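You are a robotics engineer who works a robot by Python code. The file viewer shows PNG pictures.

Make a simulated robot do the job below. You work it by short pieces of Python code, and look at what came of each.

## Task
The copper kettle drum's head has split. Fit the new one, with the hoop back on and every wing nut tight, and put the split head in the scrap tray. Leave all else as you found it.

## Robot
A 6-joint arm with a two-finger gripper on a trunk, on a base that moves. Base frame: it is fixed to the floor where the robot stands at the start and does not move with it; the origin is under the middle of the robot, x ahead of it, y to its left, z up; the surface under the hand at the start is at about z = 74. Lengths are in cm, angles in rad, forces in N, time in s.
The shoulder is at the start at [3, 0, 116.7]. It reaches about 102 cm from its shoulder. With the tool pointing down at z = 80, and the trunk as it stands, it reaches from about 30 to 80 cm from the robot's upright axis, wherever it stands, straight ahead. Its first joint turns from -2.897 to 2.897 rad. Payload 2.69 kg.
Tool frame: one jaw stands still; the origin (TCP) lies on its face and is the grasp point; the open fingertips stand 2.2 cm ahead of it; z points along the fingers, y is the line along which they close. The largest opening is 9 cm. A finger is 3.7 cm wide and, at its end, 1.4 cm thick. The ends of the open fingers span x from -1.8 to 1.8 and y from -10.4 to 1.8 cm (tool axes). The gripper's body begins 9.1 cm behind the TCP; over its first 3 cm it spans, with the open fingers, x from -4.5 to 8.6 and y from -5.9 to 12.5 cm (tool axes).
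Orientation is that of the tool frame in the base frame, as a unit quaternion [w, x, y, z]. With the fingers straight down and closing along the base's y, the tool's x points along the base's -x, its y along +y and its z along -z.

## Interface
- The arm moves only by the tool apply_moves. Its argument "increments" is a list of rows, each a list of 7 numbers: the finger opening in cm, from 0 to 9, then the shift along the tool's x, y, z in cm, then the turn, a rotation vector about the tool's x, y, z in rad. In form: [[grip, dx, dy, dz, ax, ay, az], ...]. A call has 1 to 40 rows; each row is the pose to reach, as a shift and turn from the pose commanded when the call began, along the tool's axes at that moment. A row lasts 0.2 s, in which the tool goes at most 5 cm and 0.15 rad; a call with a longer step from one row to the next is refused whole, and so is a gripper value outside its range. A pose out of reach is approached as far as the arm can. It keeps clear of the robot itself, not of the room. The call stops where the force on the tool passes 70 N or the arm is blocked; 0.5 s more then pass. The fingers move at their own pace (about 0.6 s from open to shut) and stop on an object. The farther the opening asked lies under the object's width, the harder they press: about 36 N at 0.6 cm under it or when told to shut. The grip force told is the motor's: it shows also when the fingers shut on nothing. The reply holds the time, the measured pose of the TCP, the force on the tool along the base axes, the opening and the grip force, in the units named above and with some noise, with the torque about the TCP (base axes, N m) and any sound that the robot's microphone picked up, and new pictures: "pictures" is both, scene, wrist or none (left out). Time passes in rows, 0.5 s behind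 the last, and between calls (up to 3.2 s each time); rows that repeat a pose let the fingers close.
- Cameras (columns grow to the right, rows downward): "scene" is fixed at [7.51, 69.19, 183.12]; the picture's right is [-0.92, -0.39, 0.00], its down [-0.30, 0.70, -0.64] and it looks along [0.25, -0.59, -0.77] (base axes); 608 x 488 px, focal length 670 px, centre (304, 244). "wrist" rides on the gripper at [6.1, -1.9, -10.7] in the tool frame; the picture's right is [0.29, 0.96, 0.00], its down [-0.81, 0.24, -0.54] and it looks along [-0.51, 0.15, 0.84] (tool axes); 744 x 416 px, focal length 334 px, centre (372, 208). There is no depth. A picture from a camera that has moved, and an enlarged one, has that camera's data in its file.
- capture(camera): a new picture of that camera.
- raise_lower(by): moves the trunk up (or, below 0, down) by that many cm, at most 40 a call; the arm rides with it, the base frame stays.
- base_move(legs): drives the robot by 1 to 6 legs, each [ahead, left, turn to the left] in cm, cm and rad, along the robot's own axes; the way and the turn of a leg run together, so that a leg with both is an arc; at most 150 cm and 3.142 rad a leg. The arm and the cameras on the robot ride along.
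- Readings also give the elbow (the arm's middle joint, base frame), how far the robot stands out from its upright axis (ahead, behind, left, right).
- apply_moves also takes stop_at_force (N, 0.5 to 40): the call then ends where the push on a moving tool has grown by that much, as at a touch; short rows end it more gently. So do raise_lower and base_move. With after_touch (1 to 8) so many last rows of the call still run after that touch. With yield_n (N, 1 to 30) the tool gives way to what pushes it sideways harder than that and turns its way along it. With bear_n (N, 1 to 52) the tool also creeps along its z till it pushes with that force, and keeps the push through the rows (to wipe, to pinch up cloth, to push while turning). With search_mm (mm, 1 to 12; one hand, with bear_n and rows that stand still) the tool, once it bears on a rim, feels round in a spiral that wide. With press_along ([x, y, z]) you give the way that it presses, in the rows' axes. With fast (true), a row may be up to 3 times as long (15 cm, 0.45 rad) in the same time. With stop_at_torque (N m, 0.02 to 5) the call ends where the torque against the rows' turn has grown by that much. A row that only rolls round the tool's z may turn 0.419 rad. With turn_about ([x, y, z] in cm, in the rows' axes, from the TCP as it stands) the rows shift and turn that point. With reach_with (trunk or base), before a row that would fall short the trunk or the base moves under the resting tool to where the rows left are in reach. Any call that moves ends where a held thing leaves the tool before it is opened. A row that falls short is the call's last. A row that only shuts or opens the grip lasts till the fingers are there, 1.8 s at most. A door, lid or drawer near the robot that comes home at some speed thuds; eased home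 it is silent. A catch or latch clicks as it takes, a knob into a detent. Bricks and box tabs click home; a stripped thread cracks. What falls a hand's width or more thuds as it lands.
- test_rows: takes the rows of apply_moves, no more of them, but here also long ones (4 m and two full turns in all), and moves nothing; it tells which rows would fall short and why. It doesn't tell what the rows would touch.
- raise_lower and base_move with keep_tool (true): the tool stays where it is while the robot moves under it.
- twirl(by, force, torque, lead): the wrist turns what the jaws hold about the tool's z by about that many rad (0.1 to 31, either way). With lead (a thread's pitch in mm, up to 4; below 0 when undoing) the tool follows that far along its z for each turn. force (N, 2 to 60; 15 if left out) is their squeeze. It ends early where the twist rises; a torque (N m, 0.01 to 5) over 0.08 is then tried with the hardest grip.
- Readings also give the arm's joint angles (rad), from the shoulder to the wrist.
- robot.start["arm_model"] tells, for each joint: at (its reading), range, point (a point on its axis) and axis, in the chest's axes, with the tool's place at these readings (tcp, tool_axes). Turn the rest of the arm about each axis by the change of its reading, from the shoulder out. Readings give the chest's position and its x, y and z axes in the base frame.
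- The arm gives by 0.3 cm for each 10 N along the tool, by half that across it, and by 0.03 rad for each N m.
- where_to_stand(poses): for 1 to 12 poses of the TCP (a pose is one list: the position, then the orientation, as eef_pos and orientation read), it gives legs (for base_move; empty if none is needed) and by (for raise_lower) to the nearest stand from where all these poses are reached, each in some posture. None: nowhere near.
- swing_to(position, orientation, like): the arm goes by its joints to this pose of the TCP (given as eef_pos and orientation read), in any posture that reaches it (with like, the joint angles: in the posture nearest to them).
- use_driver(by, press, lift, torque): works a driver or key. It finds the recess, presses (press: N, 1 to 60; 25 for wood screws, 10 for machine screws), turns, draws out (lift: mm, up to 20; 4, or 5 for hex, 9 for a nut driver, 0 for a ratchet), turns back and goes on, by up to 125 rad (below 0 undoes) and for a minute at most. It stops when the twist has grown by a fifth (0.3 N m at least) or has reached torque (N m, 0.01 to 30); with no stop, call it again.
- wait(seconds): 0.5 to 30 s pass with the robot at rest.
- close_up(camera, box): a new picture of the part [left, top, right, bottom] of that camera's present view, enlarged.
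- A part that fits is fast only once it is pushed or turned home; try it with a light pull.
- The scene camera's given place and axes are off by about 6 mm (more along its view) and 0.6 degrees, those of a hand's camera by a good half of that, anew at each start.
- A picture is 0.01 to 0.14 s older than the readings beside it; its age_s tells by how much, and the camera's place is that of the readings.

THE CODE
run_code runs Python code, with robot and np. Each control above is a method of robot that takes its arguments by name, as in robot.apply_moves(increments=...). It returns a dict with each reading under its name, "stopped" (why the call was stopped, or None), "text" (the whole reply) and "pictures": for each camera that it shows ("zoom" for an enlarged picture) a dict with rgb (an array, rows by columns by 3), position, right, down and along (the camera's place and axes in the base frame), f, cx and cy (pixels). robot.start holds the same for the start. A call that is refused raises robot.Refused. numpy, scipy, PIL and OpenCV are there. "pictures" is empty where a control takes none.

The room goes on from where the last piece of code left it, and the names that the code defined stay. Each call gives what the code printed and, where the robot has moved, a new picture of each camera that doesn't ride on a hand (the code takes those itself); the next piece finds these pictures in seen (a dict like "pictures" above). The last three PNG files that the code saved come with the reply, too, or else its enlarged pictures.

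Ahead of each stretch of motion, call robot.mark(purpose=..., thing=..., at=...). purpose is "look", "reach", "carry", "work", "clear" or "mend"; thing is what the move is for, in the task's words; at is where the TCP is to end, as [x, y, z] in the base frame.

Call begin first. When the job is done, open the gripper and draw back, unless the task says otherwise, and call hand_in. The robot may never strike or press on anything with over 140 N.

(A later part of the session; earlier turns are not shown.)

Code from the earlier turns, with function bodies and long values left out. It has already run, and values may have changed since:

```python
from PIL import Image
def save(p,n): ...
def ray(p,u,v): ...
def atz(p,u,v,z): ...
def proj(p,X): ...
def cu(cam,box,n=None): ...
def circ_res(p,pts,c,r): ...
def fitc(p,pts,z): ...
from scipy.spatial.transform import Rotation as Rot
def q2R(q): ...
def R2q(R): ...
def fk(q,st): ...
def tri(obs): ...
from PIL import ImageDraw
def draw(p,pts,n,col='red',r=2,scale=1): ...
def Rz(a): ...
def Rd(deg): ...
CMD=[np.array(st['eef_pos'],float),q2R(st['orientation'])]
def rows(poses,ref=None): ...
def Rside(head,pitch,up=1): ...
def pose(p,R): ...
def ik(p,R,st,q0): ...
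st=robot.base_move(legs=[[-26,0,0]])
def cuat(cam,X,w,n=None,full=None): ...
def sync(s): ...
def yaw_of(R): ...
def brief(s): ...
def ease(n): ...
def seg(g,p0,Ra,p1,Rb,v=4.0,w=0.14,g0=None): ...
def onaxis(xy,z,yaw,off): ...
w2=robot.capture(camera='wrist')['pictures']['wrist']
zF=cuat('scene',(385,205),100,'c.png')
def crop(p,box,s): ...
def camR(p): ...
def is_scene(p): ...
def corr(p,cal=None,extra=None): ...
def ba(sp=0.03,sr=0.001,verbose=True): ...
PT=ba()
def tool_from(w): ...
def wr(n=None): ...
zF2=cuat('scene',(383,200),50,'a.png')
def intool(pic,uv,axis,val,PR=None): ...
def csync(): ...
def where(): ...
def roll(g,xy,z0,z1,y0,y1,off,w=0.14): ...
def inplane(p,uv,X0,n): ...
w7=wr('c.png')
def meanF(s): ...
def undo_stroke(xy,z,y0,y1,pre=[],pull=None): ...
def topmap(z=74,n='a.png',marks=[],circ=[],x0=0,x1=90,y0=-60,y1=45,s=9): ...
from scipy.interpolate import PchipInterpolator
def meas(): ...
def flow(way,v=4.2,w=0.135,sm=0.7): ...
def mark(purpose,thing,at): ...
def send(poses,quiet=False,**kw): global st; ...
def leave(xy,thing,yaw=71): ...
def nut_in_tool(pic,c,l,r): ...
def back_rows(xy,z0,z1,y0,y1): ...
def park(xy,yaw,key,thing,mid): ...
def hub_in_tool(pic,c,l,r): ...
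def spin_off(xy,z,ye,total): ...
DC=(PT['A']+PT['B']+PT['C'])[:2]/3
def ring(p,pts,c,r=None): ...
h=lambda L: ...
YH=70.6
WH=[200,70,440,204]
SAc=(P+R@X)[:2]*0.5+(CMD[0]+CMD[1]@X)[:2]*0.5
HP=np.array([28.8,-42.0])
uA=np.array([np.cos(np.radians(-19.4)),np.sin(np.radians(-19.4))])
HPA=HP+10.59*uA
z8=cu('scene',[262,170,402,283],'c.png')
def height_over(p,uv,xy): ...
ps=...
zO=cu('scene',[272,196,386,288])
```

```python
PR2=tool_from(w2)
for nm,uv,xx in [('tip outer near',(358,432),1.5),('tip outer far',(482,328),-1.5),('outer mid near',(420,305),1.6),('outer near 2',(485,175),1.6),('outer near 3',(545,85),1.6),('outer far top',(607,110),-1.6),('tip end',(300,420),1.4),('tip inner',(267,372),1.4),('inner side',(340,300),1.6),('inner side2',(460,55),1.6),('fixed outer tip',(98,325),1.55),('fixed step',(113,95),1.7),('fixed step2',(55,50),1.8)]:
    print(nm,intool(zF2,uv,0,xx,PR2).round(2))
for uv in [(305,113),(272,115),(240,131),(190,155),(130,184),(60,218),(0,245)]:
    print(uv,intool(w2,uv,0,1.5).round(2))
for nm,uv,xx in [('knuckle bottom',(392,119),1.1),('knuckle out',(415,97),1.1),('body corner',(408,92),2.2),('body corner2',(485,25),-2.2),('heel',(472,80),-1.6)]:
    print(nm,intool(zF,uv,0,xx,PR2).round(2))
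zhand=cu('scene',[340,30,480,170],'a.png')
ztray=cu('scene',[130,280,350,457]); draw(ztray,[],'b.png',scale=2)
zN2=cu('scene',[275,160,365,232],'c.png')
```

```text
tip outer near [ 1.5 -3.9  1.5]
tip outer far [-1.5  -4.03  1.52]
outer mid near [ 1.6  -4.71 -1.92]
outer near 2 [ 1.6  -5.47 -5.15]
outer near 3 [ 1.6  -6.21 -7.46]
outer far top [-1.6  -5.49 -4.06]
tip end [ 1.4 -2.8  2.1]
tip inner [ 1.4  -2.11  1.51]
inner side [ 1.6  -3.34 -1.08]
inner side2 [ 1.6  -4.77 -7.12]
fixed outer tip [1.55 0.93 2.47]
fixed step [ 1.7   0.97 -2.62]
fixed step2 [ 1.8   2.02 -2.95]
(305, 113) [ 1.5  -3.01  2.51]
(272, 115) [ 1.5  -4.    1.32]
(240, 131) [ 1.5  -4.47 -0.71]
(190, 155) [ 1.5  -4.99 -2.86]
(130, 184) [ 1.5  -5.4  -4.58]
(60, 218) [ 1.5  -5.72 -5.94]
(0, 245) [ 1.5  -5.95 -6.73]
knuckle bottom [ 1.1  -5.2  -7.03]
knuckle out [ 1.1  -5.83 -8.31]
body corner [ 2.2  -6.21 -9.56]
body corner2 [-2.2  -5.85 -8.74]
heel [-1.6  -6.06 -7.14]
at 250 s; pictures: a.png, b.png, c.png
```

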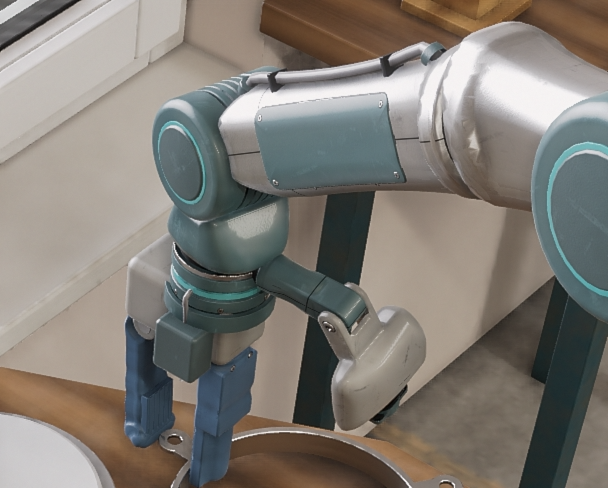

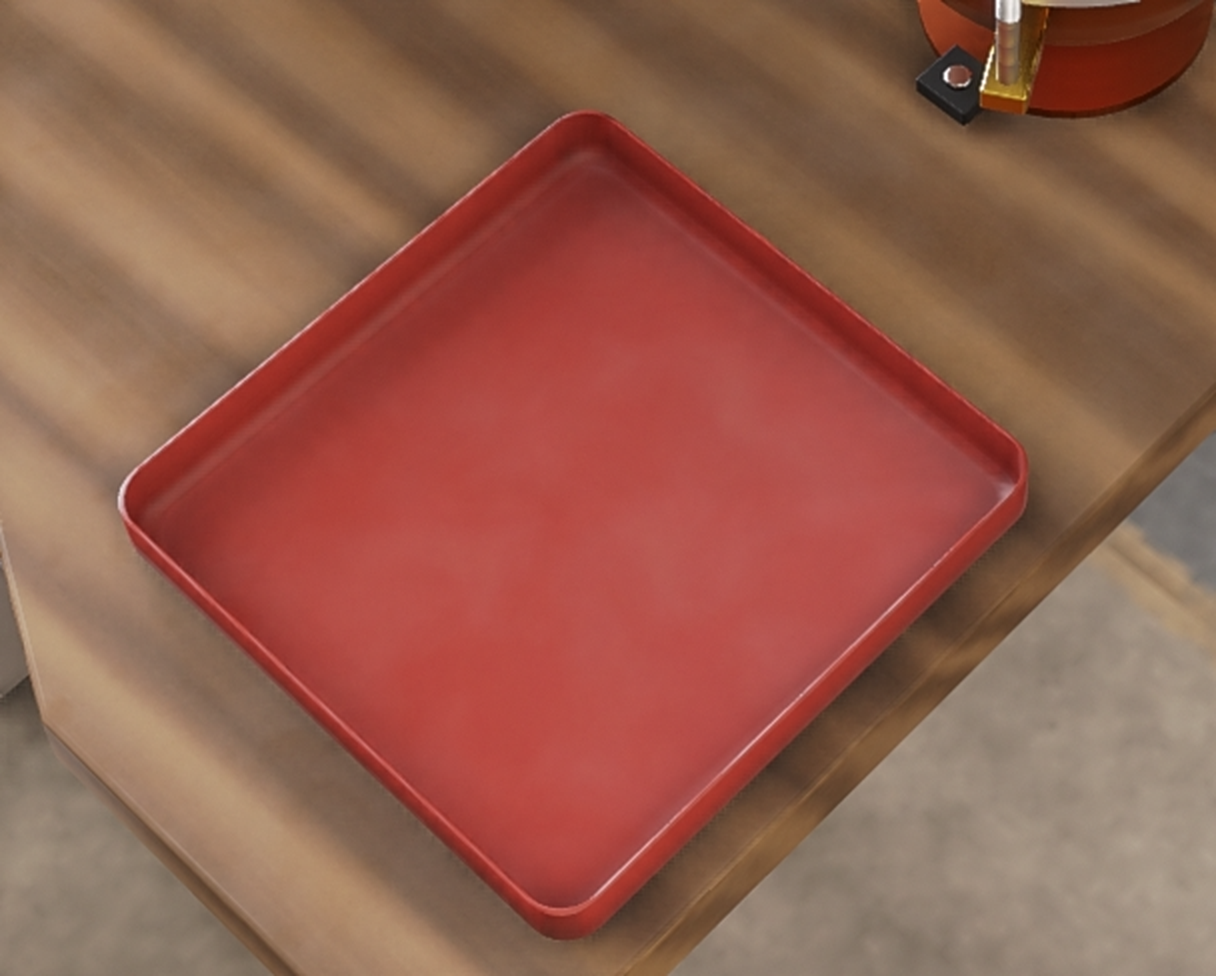

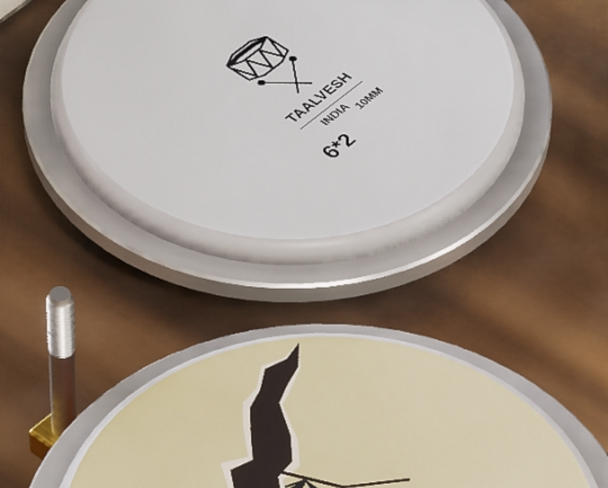

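```python
U=np.array([*uA,0]); V=np.array([-uA[1],uA[0],0]); Z=np.array([0,0,1.])
NH=np.array([47.93,-34.15])
zt=corr(ztray)
for zz in (76,76.5,77):
    c=[atz(zt,u/2,v/2,zz) for u,v in [(585,97),(1047,465),(562,932),(107,497)]]
    print(zz,np.round([[x@U,x@V] for x in c],1).tolist(),np.mean(c,0).round(1))
print(height_over(ztray,(562/2,939/2),atz(zt,562/2,913/2,76.5)[:2]))
TR=np.mean([atz(zt,u/2,v/2,76.5) for u,v in [(585,97),(1047,465),(562,932),(107,497)]],0)[:2]
def P3(xy,z): return np.array([xy[0],xy[1],z],float)
q0=[0,1.3,0,2.1,0.3,-1.7,1.7]
for dz in (0,6,12):
    s_=dict(st); s_['chest position']=np.array(st['chest position'])+[0,0,dz]; print('trunk',dz)
    for nm,p,R in [('pre',P3(DC,86.7)-14*U,Rside(-19.4,0)),('grip',P3(DC,86.4)-9.6*U,Rside(-19.4,0)),('lift',P3(DC,92)-9.6*U,Rside(-19.4,0)),('tray',P3(TR,80)-9.6*U,Rside(-19.4,15)),('trayhi',P3(TR,90)-9.6*U,Rside(-19.4,0)),('new',P3(NH,78.5)-9.6*U,Rside(-19.4,15)),('newhi',P3(NH,92)-9.6*U,Rside(-19.4,0))]:
        q,e=ik(p,R,s_,q0); print(' ',nm,q.round(2),round(e,3))
print(st['text'])
```

```text
76 [[45.5, 20.0], [23.5, 19.9], [23.6, 41.8], [45.4, 41.7]] [42.8 17.7 76. ]
76.5 [[45.2, 20.2], [23.3, 20.2], [23.4, 42.0], [45.1, 41.9]] [42.6 17.9 76.5]
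77 [[44.9, 20.4], [23.1, 20.4], [23.2, 42.1], [44.8, 42.0]] [42.4 18.2 77. ]
[36.39139296 31.37233262 74.67564097]
trunk 0
  pre [-0.2   1.36  0.    2.34  0.63 -2.01  1.88] 0.032
  grip [-0.09  1.35  0.    2.25  0.47 -1.99  1.77] 0.0
  lift [-0.09  1.2   0.    2.37  0.46 -1.96  1.76] 0.0
  tray [-0.7   1.31  0.    1.81  1.04 -1.3   1.55] 0.0
  trayhi [-0.72  1.21  0.    1.9   1.05 -1.56  1.54] 0.0
  new [ 0.52  1.34  0.    1.75 -0.19 -1.27  1.58] 0.0
  newhi [ 0.53  1.16  0.    1.91 -0.19 -1.51  1.58] 0.0
trunk 6
  pre [-0.2   1.51  0.    2.2   0.63 -2.01  1.89] 0.033
  grip [-0.09  1.5   0.    2.11  0.47 -2.    1.78] 0.0
  lift [-0.09  1.36  0.    2.24  0.47 -1.99  1.77] 0.0
  tray [-0.7   1.45  0.    1.68  1.04 -1.31  1.56] 0.0
  trayhi [-0.72  1.36  0.    1.78  1.05 -1.57  1.57] 0.0
  new [ 0.52  1.49  0.    1.62 -0.19 -1.28  1.58] 0.0
  newhi [ 0.53  1.31  0.    1.8  -0.19 -1.54  1.57] 0.0
trunk 12
  pre [-0.2   1.66  0.    2.03  0.62 -2.01  1.88] 0.025
  grip [-0.09  1.64  0.    1.95  0.47 -1.98  1.77] 0.0
  lift [-0.09  1.51  0.    2.1   0.47 -2.    1.78] 0.0
  tray [-0.7   1.6   0.    1.53  1.04 -1.3   1.56] 0.0
  trayhi [-0.72  1.5   0.    1.64  1.05 -1.57  1.57] 0.0
  new [ 0.52  1.64  0.    1.45 -0.19 -1.26  1.58] 0.0
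  newhi [ 0.53  1.46  0.    1.67 -0.19 -1.56  1.57] 0.0
time: 250.5
eef_pos: [36.29, -44.65, 77.3]
orientation: [-0.004, -0.577, 0.817, 0.006]
contact_force: [0.2, 0.7, -0.4]
wrist_torque: [-0.04, 0.21, -0.13]
opening: 3.53
finger_force: 35.0
joint angles: [0.642, 1.407, 0.0, 0.763, -0.005, 0.983, -1.874]
elbow: [9.82, -24.33, 119.24]
joints allow a turn about the tool's z of: [4.887, -1.047]
trunk travel left (down, up): [-23.6, 30.4]
robot x, y, heading: [-25.51, 0.3, -0.01]
stands out: [68.8, 27.0, 27.0, 53.2]
chest position: [-25.17, -0.23, 116.63]
chest axes: [[1.0, -0.0064, -0.0039], [0.0064, 1.0, 0.0025], [0.0039, -0.0025, 1.0]]
at 250 s; pictures: none, as the robot has not moved
```

```python
for uv in [(527,310),(600,270),(570,400)]: print([atz(corr(w7),*uv,zz).round(0) for zz in (0,20)])
HOOP_SET=(CMD[0].copy(),meas())
mark('clear','hoop',onaxis(HPA,86,YH,3.1)[0])
send([(4.9,CMD[0].copy(),CMD[1].copy()),(4.9,*onaxis(HPA,77.5,YH,3.1))],quiet=True)
wh4=cu('wrist',WH,'a.png'); HOOP_REL=(CMD[0].copy(),meas())
send(flow([(4.9,*onaxis(HPA,81,YH,3.1)),(4.9,*onaxis((36,-39),92,YH-20,3.1))]))
mark('reach','split head',P3(DC,86.5)-9.6*U)
st=robot.base_move(legs=[[-8,0,0]]); brief(st); print(st['robot x, y, heading'])
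CMD[0],CMD[1]=meas()
zhp=cuat('scene',[*HP,76],120,'b.png')
```

```text
[array([-100.,  -57.,    0.]), array([-74., -50.,  20.])]
[array([-83., -87.,   0.]), array([-60., -73.,  20.])]
[array([-186.,  -80.,    0.]), array([-143.,  -68.,   20.])]
t 253.7 p [33.62, -36.9, 91.98] yaw 50.8 z [ 0.001  0.007 -1.   ] F [0.0, -0.5, 0.0] T [-0.01, -0.03, 0.0] open 4.86 0.2 q7 -1.475 stop None
    ["joints allow a turn about the tool's z of: [4.363, -1.396]"]
    CMD [ 33.6  -37.03  92.  ] meas-CMD [0.01 0.02 0.09] [ 0.0067 -0.0013  0.004 ]
t 255.1 p [25.6, -36.9, 92.05] yaw 50.8 z [ 0.001  0.007 -1.   ] F [-0.6, -0.1, 0.0] T [0.02, 0.02, -0.01] open 4.86 0.0 q7 -1.477 stop None
[-33.51, -0.01, -0.011]
at 255 s; pictures: scene, a.png, b.png
```

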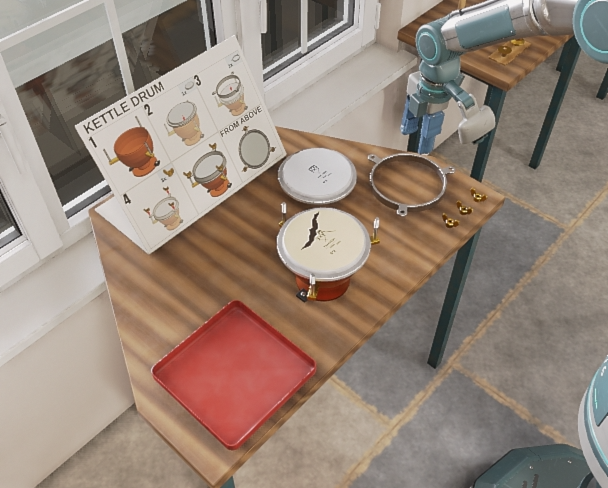

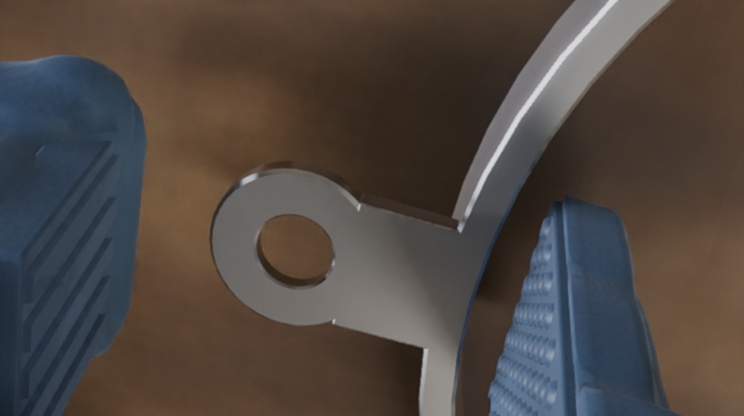

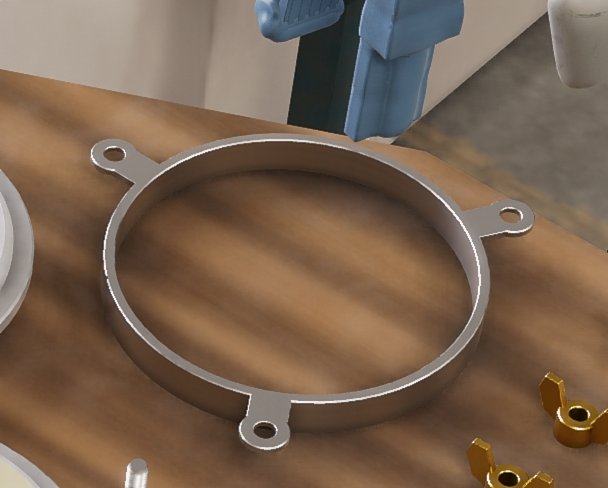

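```python
import itertools
def boxpts(x,y,z,n=3): return np.array(list(itertools.product(np.linspace(*x,n),np.linspace(*y,n),np.linspace(*z,n))))
HAND=np.vstack([boxpts((-1.9,1.9),(-6,1.8),(-9,2.4)),boxpts((-4.5,4.5),(-6.2,2),(-17,-9)),boxpts((4.5,8.6),(-4,0),(-13.5,-9.5)),boxpts((-4.5,4.5),(5,13),(-17,-9)),boxpts((-6,6),(-6,6),(-29,-17))])
def clear_check(ps):
    out=[]
    for g,p,R in ps:
        X=HAND@R.T+p
        dr=np.hypot(*(X[:,:2]-DC).T)-11.2; dz=X[:,2]-88.7
        out.append((round(X[:,2].min()-74,1),round(np.hypot(np.maximum(dr,0),np.maximum(dz,0)).min(),1)))
    return [tuple(map(float,o)) for o in out]
def jpath(g,p1,R1,qseed,n,lift=0):
    qa=np.array(st['joint angles']); qb,e=ik(p1,R1,st,qseed); print(qb.round(2),e)
    Pa,Ra,_=fk(qa,st); out=[]
    for t in np.linspace(0,1,n+1)[1:]:
        s=0.5*t+0.5*(3*t*t-2*t**3)
        P,R,_=fk(qa+(qb-qa)*s,st); u_,_,vt=np.linalg.svd(R)
        out.append((g,P+(CMD[0]-Pa)*(1-s)+Z*lift*np.sin(np.pi*s),u_@vt))
    out[-1]=(g,p1,R1); return out
RS=Rside(-19.4,0)
ps=jpath(2.7,P3(DC,86.9)-15*U,RS,q0,20)
print(clear_check(ps)); print(np.round([p for g,p,R in ps],0).tolist()); print(robot.test_rows(increments=rows(ps))['text'])
```

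```text
[-0.14  1.31  0.    2.2   0.5  -1.9   1.74] 1.4107564613459175e-11
[(14.1, 14.9), (12.3, 11.1), (10.4, 7.2), (8.3, 4.0), (6.4, 1.1), (4.6, 0.0), (3.1, 0.0), (1.9, 0.0), (1.0, 0.0), (-0.3, 0.0), (-1.1, 0.0), (-1.6, 0.0), (-1.5, 0.0), (-1.0, 0.0), (-0.1, 0.0), (1.1, 0.0), (2.5, 0.0), (4.1, 0.0), (5.6, 0.0), (6.7, 1.4)]
[[27.0, -36.0, 91.0], [28.0, -34.0, 89.0], [30.0, -33.0, 87.0], [31.0, -31.0, 85.0], [33.0, -29.0, 83.0], [34.0, -27.0, 82.0], [35.0, -24.0, 80.0], [35.0, -22.0, 79.0], [35.0, -20.0, 78.0], [35.0, -18.0, 78.0], [34.0, -16.0, 78.0], [33.0, -14.0, 78.0], [32.0, -13.0, 78.0], [31.0, -11.0, 79.0], [29.0, -10.0, 80.0], [28.0, -8.0, 82.0], [26.0, -7.0, 83.0], [25.0, -6.0, 85.0], [23.0, -5.0, 86.0], [22.0, -4.0, 87.0]]
would fall short: row 19, 20 (row 19: the arm would meet the robot's body; short by 0.4 cm and 0.017 rad; the last pose is in reach with the trunk moved by -15.0 cm; with reach_with the robot looks for a place from which the rows are in reach)
at 255 s; pictures: scene
```

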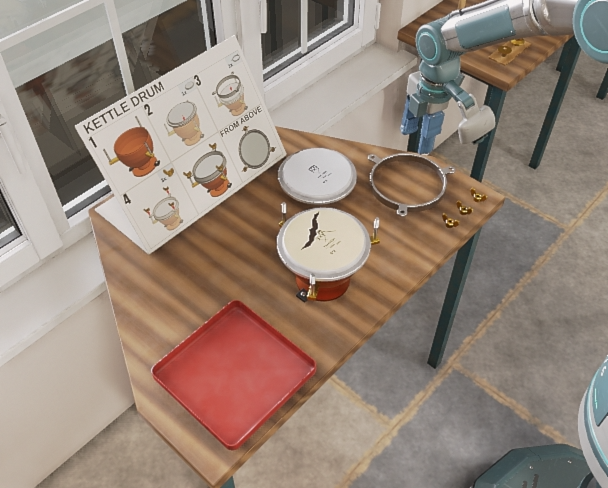

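```python
def Rhpr(head,pitch,rollg): return Rside(head,pitch)@Rz(np.radians(rollg))
def hpath(way,n):
    # way: list of (g,p,head,pitch,roll,t); smooth in every coordinate
    T=[w[5] for w in way]; f=PchipInterpolator(T,[np.r_[w[1],w[2:5]] for w in way]); out=[]
    for t in np.linspace(0,1,n+1)[1:]:
        s=0.6*t+0.4*(3*t*t-2*t**3); x=f(s); g=way[min(len(way)-1,int(np.searchsorted(T,s-1e-9)))][0]
        out.append((g,x[:3],Rhpr(*x[3:])))
    return out
def steps(ps):
    W=[(0,*CMD)]+ps
    return max(np.linalg.norm(b[1]-a[1]) for a,b in zip(W,W[1:])).round(2),round(max(Rot.from_matrix(a[2].T@b[2]).magnitude() for a,b in zip(W,W[1:])),3)
r0=-109.4-yaw_of(CMD[1]); print(r0,Rot.from_matrix(CMD[1].T@Rhpr(-19.4,90,r0)).magnitude())
pre=P3(DC,86.9)-13.5*U
ps=hpath([(2.7,CMD[0],-19.4,90,r0,0),(2.7,(19,-17,94),-19.4,45,r0*.42,.58),(2.7,(19.5,-5.5,90),-19.4,18,r0*.1,.87),(2.7,pre,-19.4,6,0,1)],28)
print(clear_check(ps),steps(ps))
ex=[(2.7,P3(DC,86.6)-9.8*U,RS),(2.7,P3(DC,92)-9.8*U,RS),(2.7,P3(DC,92)-9.8*U+12*V,RS),(2.7,P3(TR,88)-9.8*U,RS),(2.7,P3(TR,80)-9.8*U,RS),(2.7,P3(DC,86.6)-12*U,RS)]
print(robot.test_rows(increments=rows(ps+ex))['text'])
```

```text
-160.1973338779524 0.006869182726192059
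[(15.8, 16.0), (16.0, 15.4), (16.1, 14.8), (16.3, 14.1), (16.4, 13.4), (16.4, 12.7), (16.5, 11.9), (16.6, 11.2), (16.6, 10.5), (16.7, 9.8), (16.8, 9.2), (16.8, 8.6), (16.8, 8.1), (16.4, 7.6), (15.9, 6.9), (15.4, 6.1), (14.7, 5.4), (13.8, 4.7), (12.8, 4.3), (11.9, 3.9), (11.0, 3.7), (10.1, 3.6), (9.5, 3.5), (8.9, 3.2), (8.3, 2.5), (7.7, 1.6), (7.2, 0.6), (6.7, 0.0)] (np.float64(2.04), 0.15)
would fall short: row 11, 12, 13, 14, 15, 16, 17, 18, 19, 20, 21, 22, 23, 24, 25, 26, 27, 28, 29, 30, 31, 32, 33, 34 (row 11: the arm can't take that pose from this posture; short by 1.3 cm and 0.105 rad; the last pose is in reach with the trunk moved by -5.0 cm; with reach_with the robot looks for a place from which the rows are in reach)
at 255 s; pictures: scene
```

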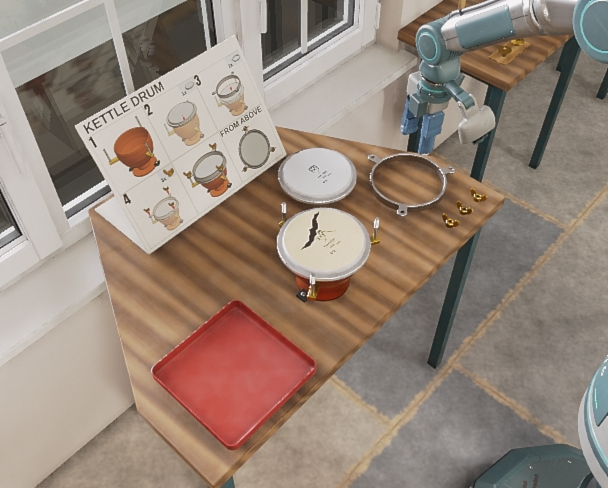

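```python
def bearing(p):
    a=fk(st['joint angles'],st)[2][0]; return np.degrees(np.arctan2(p[1]-a[1],p[0]-a[0]))
def xpath(way,n,hfix=-19.4):
    # way: (g,p,pitch,roll,t); heading follows the arm's plane while the tool is steep
    T=[w[4] for w in way]; f=PchipInterpolator(T,[np.r_[w[1],w[2:4]] for w in way]); out=[]
    for t in np.linspace(0,1,n+1)[1:]:
        s=0.6*t+0.4*(3*t*t-2*t**3); x=f(s); g=way[min(len(way)-1,int(np.searchsorted(T,s-1e-9)))][0]
        k=np.clip((45-x[3])/(45-8),0,1); k=k*k*(3-2*k)
        out.append((g,x[:3],Rhpr(bearing(x[:3])*(1-k)+hfix*k,x[3],x[4])))
    return out
b=bearing(CMD[0]); r0=b-90-yaw_of(CMD[1]); print(b,r0,Rot.from_matrix(CMD[1].T@Rhpr(b,90,r0)).magnitude())
ps=xpath([(2.7,CMD[0],90,r0,0),(2.7,(19.5,-15,94),45,r0*.42,.56),(2.7,(20,-5.5,90),18,r0*.12,.86),(2.7,pre,6,0,1)],30)
print(clear_check(ps),steps(ps))
print(robot.test_rows(increments=rows(ps+ex))['text'])
q=st['joint angles']
for i,(g,p,R) in enumerate(ps+ex):
    q,e=ik(p,R,st,q)
    if i%3==0 or i>28: print(i+1,q.round(2))
```

```text
-33.34004365261956 -174.13737753057194 0.006869182726192075
[(15.8, 15.8), (16.0, 15.0), (16.1, 14.1), (16.2, 13.3), (16.3, 12.4), (16.4, 11.5), (16.5, 10.6), (16.5, 9.8), (16.6, 9.0), (16.6, 8.3), (16.6, 7.7), (16.7, 7.2), (16.8, 6.8), (16.9, 6.5), (16.5, 6.1), (16.0, 5.6), (15.5, 5.1), (14.8, 4.7), (14.0, 4.3), (13.0, 4.0), (12.1, 3.7), (11.2, 3.5), (10.4, 3.4), (9.7, 3.2), (9.1, 3.0), (8.5, 2.6), (8.0, 1.9), (7.5, 1.2), (7.1, 0.4), (6.7, 0.0)] (np.float64(1.54), 0.131)
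would fall short: row 36 (row 36: the arm would meet the robot's body; short by 2.1 cm and 0.0 rad; the last pose is in reach with the trunk moved by -5.0 cm; with reach_with the robot looks for a place from which the rows are in reach)
1 [ 0.57  0.93  0.    1.36 -0.    0.82 -1.4 ]
4 [ 0.53  0.81  0.    1.59 -0.    0.6  -1.15]
7 [ 0.49  0.71  0.    1.83 -0.    0.35 -0.84]
10 [ 0.44  0.63  0.    2.05 -0.02  0.06 -0.48]
13 [ 0.37  0.59  0.    2.23  0.   -0.26 -0.14]
16 [ 0.3   0.61  0.    2.38  0.   -0.6   0.23]
19 [ 0.21  0.7   0.    2.46  0.03 -0.96  0.6 ]
22 [ 0.07  0.88  0.    2.48  0.16 -1.33  0.98]
25 [-0.05  1.05  0.    2.42  0.34 -1.58  1.34]
28 [-0.11  1.17  0.    2.3   0.44 -1.7   1.6 ]
30 [-0.12  1.24  0.    2.22  0.45 -1.75  1.71]
31 [-0.07  1.29  0.    2.08  0.41 -1.79  1.66]
32 [-0.07  1.15  0.    2.19  0.41 -1.75  1.65]
33 [-0.34  1.15  0.    2.02  0.67 -1.6   1.59]
34 [-0.62  1.29  0.    1.67  0.96 -1.47  1.42]
35 [-0.62  1.48  0.    1.5   0.96 -1.48  1.44]
36 [-0.1   1.3   0.    2.13  0.45 -1.84  1.69]
at 255 s; pictures: scene
```

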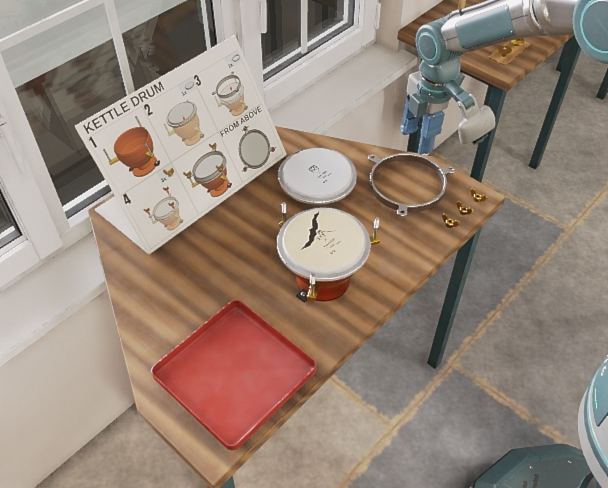

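```python
mark('reach','split head',P3(DC,86.4)-9.7*U)
send(ps); print(st['joint angles'])
ws0=wr('a.png'); ws0z=cu('wrist',[200,0,520,179],'b.png'); zs0=cu('scene',[290,190,440,310],'c.png')
```

```text
t 262.2 p [23.49, -4.45, 86.68] yaw -109.3 z [ 0.939 -0.329 -0.1  ] F [0.1, 0.3, 0.2] T [0.0, 0.03, -0.03] open 2.68 0.2 q7 1.709 stop None
    ["joints allow a turn about the tool's z of: [1.222, -4.712]"]
    CMD [23.45 -4.35 86.9 ] meas-CMD [ 0.07 -0.07 -0.12] [-0.0043 -0.0037  0.0017]
[-0.112, 1.241, 0.0, 2.22, 0.45, -1.763, 1.709]
at 262 s; pictures: scene, a.png, b.png, c.png
```

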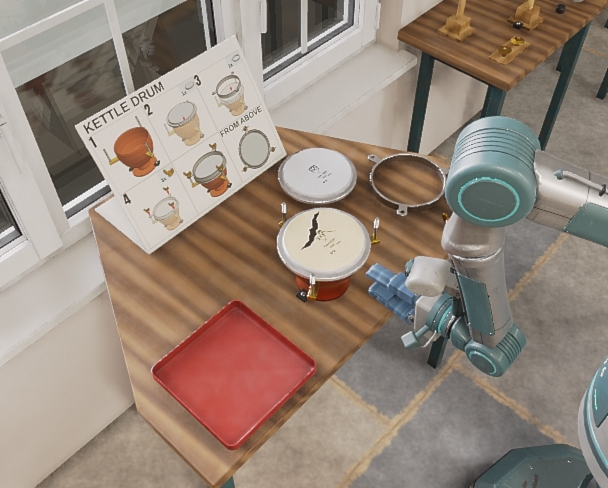

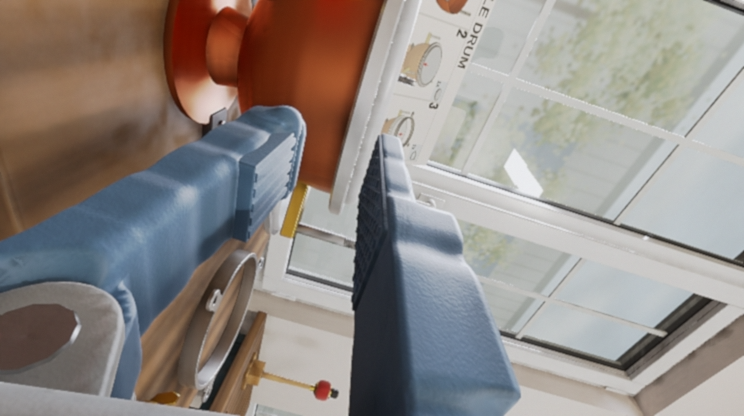

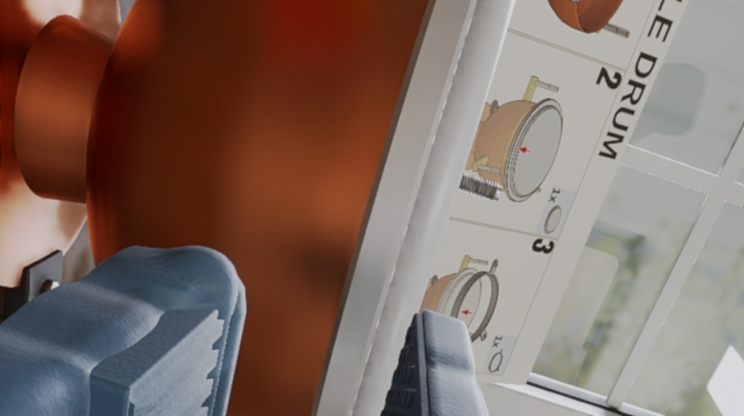

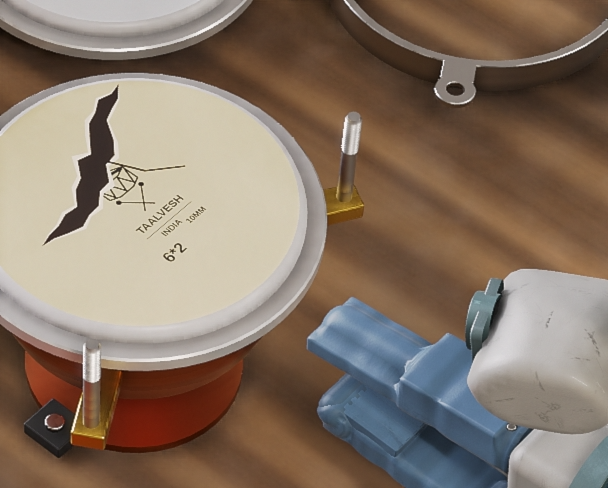

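```python
def circle(c,r,z,n=180,N=None):
    a=np.linspace(0,2*np.pi,n,endpoint=False); return np.stack([c[0]+r*np.cos(a),c[1]+r*np.sin(a),np.full(n,z)],1)
def overlay(p,sets,n=None,scale=1,rot=False):
    pc=corr(p); im=Image.fromarray(p['rgb']).resize((p['rgb'].shape[1]*scale,p['rgb'].shape[0]*scale),Image.LANCZOS); d=ImageDraw.Draw(im)
    for X,col in sets:
        X=np.atleast_2d(X); X=X[(X-pc['position'])@pc['along']>1]
        for u,v in proj(pc,X)*scale: d.ellipse([u-1,v-1,u+1,v+1],fill=col)
    if rot: im=im.rotate(90,expand=True)
    if n: im.save(n)
    return im
wz=cu('wrist',[240,130,440,242])
sets=[(circle(DC,8.92,84.85),'lime'),(circle(DC,8.92,85.5),'lime'),(circle(DC,7.6,86.4),'cyan'),(circle(DC,7.6,84.4),'yellow'),(circle(DC,7.6,83.6),'yellow')]
overlay(wz,sets,'a.png',2); overlay(ws0z,sets,'b.png',2);
```

```text
at 262 s; pictures: a.png, b.png
```

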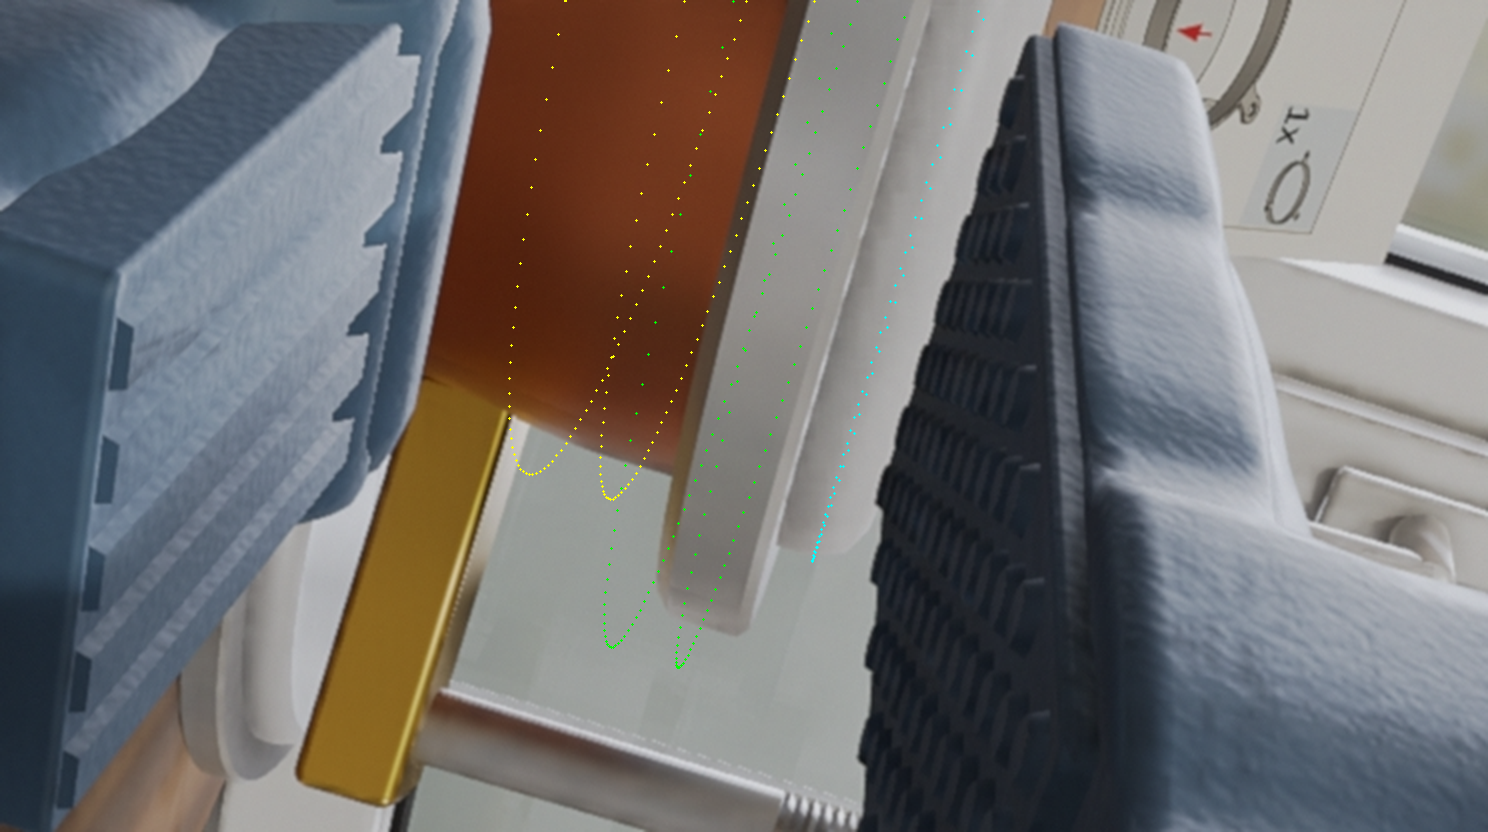

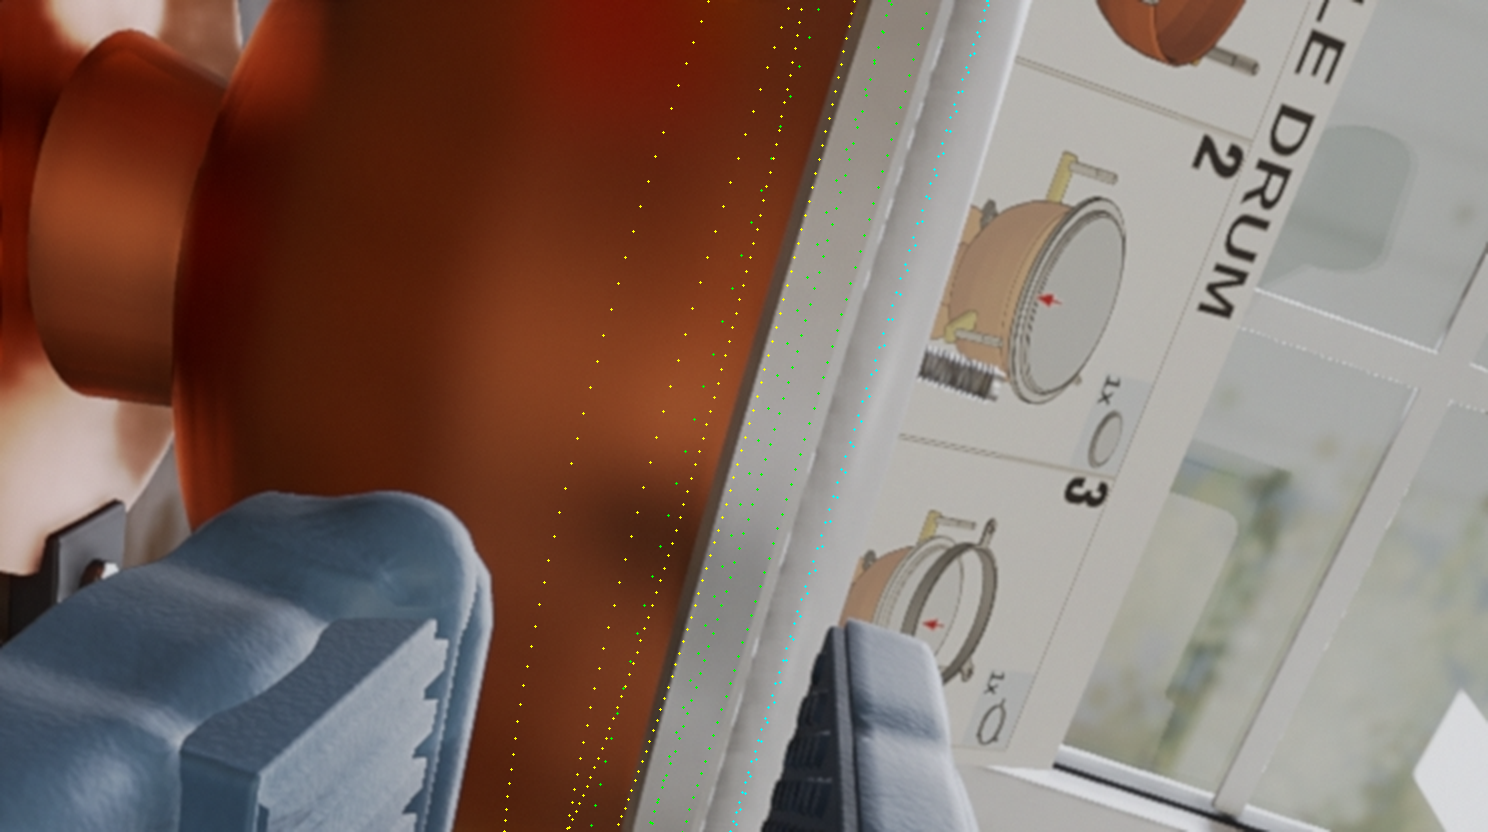

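```python
def sp(c,r,z,pitch,g,v=0): return (g,P3(c,z)-r*U+v*V,Rside(-19.4,pitch))
ps=[sp(DC,12.3,87.1,4,2.35),sp(DC,11.0,87.05,1.5,2.35),sp(DC,10.1,87.0,0,2.35)]+[sp(DC,r,86.95,0,2.35) for r in (9.8,9.6,9.45,9.3,9.15,9.0)]
print(robot.test_rows(increments=rows(ps))['text'])
send(ps,stop_at_force=3)
def rz(c=DC):
    P,R=meas(); print('meas r %.2f v %.2f z %.2f pitch %.1f | CMD r %.2f z %.2f'%(-(P-P3(c,0))@U,(P-P3(c,0))@V,P[2],-np.degrees(np.arcsin(R[2,2])),-(CMD[0]-P3(c,0))@U,CMD[0][2]))
rz()
WS=[230,70,470,204]
cu('wrist',WS,'a.png'); cu('scene',[315,235,405,307],'b.png');
```

```text
every row is in reach
t 265.3 p [27.48, -5.69, 86.89] yaw -109.5 z [ 0.943 -0.334 -0.   ] F [1.1, 0.7, 0.6] T [-0.01, 0.0, -0.01] open 2.36 0.1 q7 1.656 stop stopped in row 9: the force on the tool changed by as much as was asked; the commanded pose now lies on the row's line, as far along as the tool got
    ["joints allow a turn about the tool's z of: [1.222, -4.538]", "stopped in row 9: the force on the tool changed by as much as was asked; the commanded pose now lies on the row's line, as far along as the tool got"]
    CMD [27.51 -5.79 86.95] meas-CMD [ 0.01  0.04 -0.04] [-0.0041  0.0021 -0.0019]
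meas r 9.19 v 0.04 z 86.91 pitch 0.0 | CMD r 9.19 z 86.95
at 265 s; pictures: scene, a.png, b.png
```

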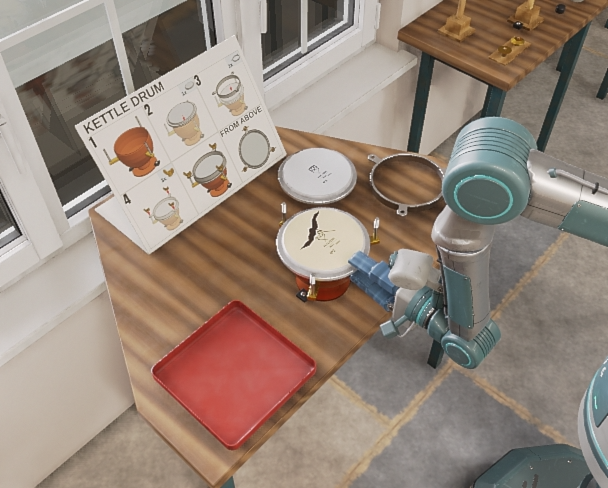

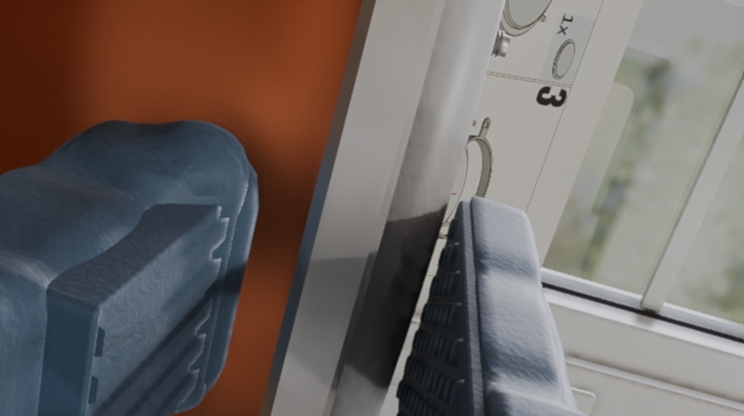

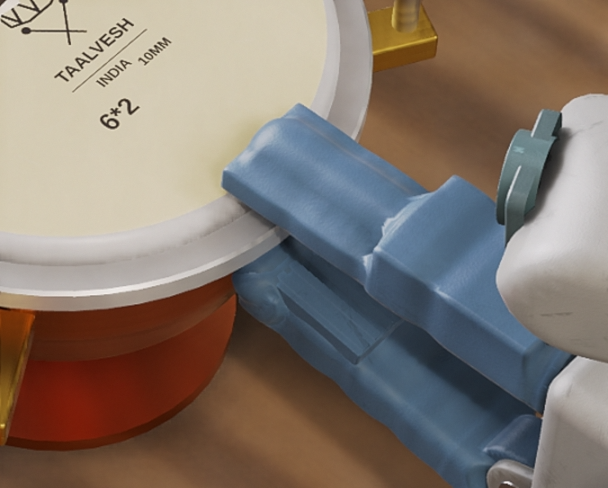

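```python
send([sp(DC,9.2,86.75,0,1.8),sp(DC,9.15,86.72,0,1.8),sp(DC,9.15,86.72,0,0),sp(DC,9.15,86.72,0,0)]); rz()
i1=cu('wrist',WS)['rgb']; j1=cu('scene',[270,195,400,299])['rgb']
mark('carry','split head',P3(TR,79)-9.2*U)
if 1.2<st['opening']<1.7:
    send([sp(DC,9.15,zz,0,0) for zz in (87.0,87.4,87.8,87.8,87.8)],stop_at_force=12); rz()
i2=cu('wrist',WS)['rgb']; j2=cu('scene',[270,195,400,299])['rgb']
Image.fromarray(np.vstack([i1,i2])).save('a.png'); Image.fromarray(np.hstack([j1,j2])).save('b.png')
```

```text
t 266.6 p [27.52, -5.72, 86.83] yaw -109.5 z [ 0.942 -0.334  0.02 ] F [-1.5, -0.2, 2.8] T [-0.16, -0.45, -0.02] open 1.56 36.1 q7 1.658 stop None
    ['mean force: [-1.03, 0.36, 2.74]', "joints allow a turn about the tool's z of: [1.222, -4.538]"]
    CMD [27.55 -5.8  86.72] meas-CMD [-0.04  0.03  0.07] [-0.0098 -0.0178 -0.0017]
meas r 9.20 v 0.02 z 86.79 pitch -1.2 | CMD r 9.15 z 86.72
t 267.8 p [27.33, -5.79, 87.61] yaw -109.6 z [ 0.942 -0.336  0.008] F [0.4, 0.3, 0.8] T [-0.05, -0.18, -0.01] open 1.5 35.7 q7 1.658 stop None
    ['mean force: [0.18, -0.47, 1.27]', "joints allow a turn about the tool's z of: [1.222, -4.538]"]
    CMD [27.55 -5.8  87.8 ] meas-CMD [-0.1   0.   -0.13] [-0.0065 -0.0064 -0.0036]
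meas r 9.25 v -0.03 z 87.67 pitch -0.5 | CMD r 9.15 z 87.80
at 268 s; pictures: scene, a.png, b.png
```

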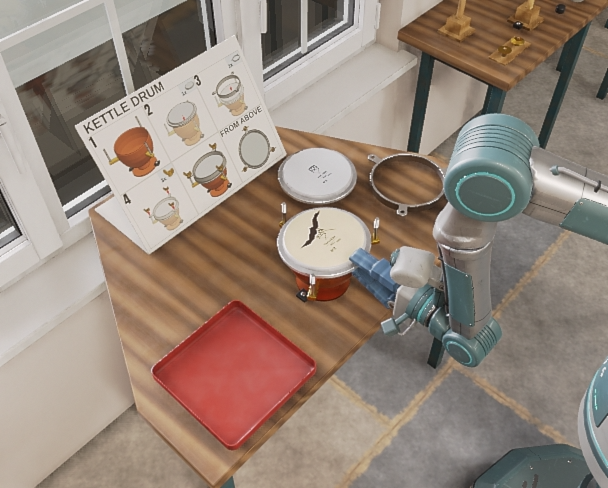

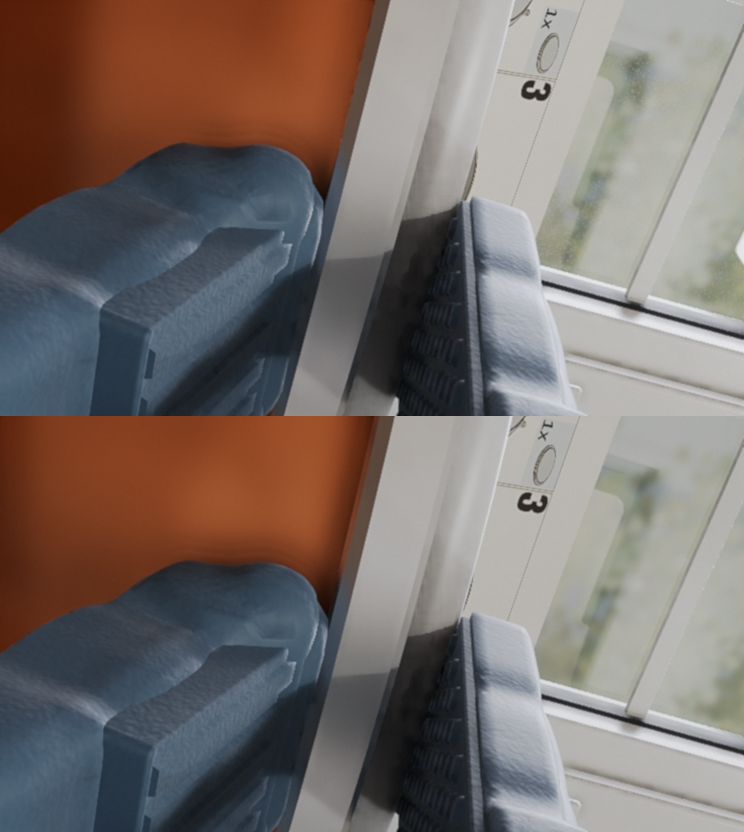

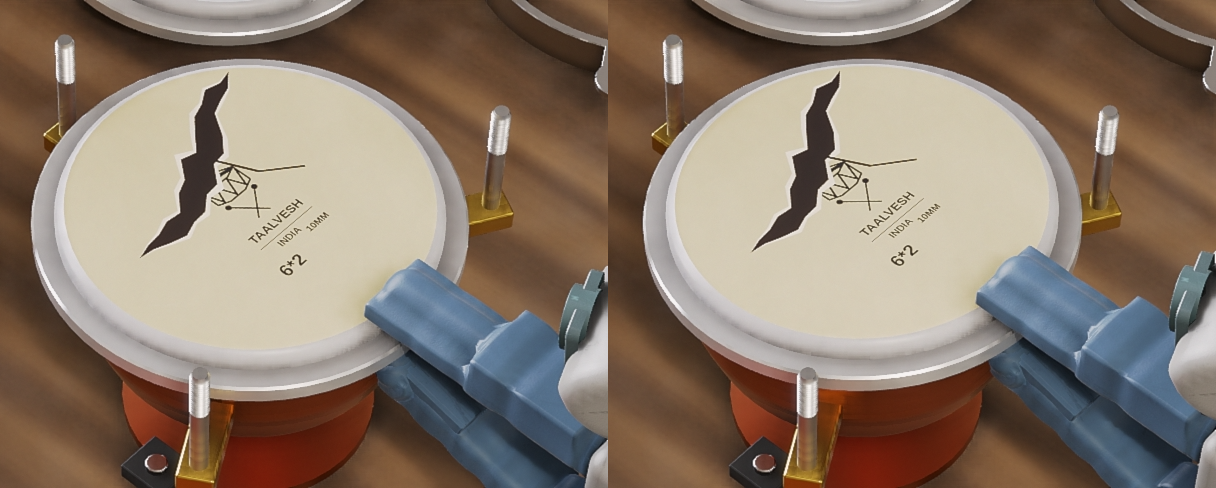

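```python
I=[];J=[]
for zs in ((88.3,88.8,88.8,88.8),(89.4,90.0,90.0,90.0)):
    send([sp(DC,9.05,zz,0,0) for zz in zs],stop_at_force=12); rz()
    I.append(cu('wrist',WS)['rgb']); J.append(cu('scene',[270,190,400,294])['rgb'])
    if st['stopped'] or st['opening']<1.2: break
Image.fromarray(np.vstack(I)).save('a.png'); Image.fromarray(np.hstack(J)).save('b.png'); wr('c.png');
```

```text
t 268.8 p [27.66, -5.79, 88.62] yaw -109.4 z [ 0.943 -0.332  0.009] F [0.2, 0.5, 2.1] T [-0.08, -0.21, 0.05] open 1.4 35.8 q7 1.653 stop None
    ['mean force: [-0.15, 0.23, 1.57]', "joints allow a turn about the tool's z of: [1.222, -4.538]"]
    CMD [27.64 -5.83 88.8 ] meas-CMD [-0.06 -0.   -0.11] [-0.0062 -0.0078 -0.0005]
meas r 9.10 v -0.02 z 88.69 pitch -0.5 | CMD r 9.05 z 88.80
t 269.8 p [27.65, -6.02, 89.88] yaw -109.5 z [ 0.942 -0.334  0.011] F [2.3, -0.6, -0.6] T [-0.09, -0.25, -0.03] open 1.27 35.7 q7 1.649 stop None
    ['mean force: [2.27, -1.08, 0.9]', "joints allow a turn about the tool's z of: [1.222, -4.538]"]
    CMD [27.64 -5.83 90.  ] meas-CMD [-0.   -0.17 -0.08] [-0.0061 -0.0101 -0.0022]
meas r 8.99 v -0.16 z 89.92 pitch -0.7 | CMD r 9.05 z 90.00
at 270 s; pictures: scene, a.png, b.png, c.png
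```

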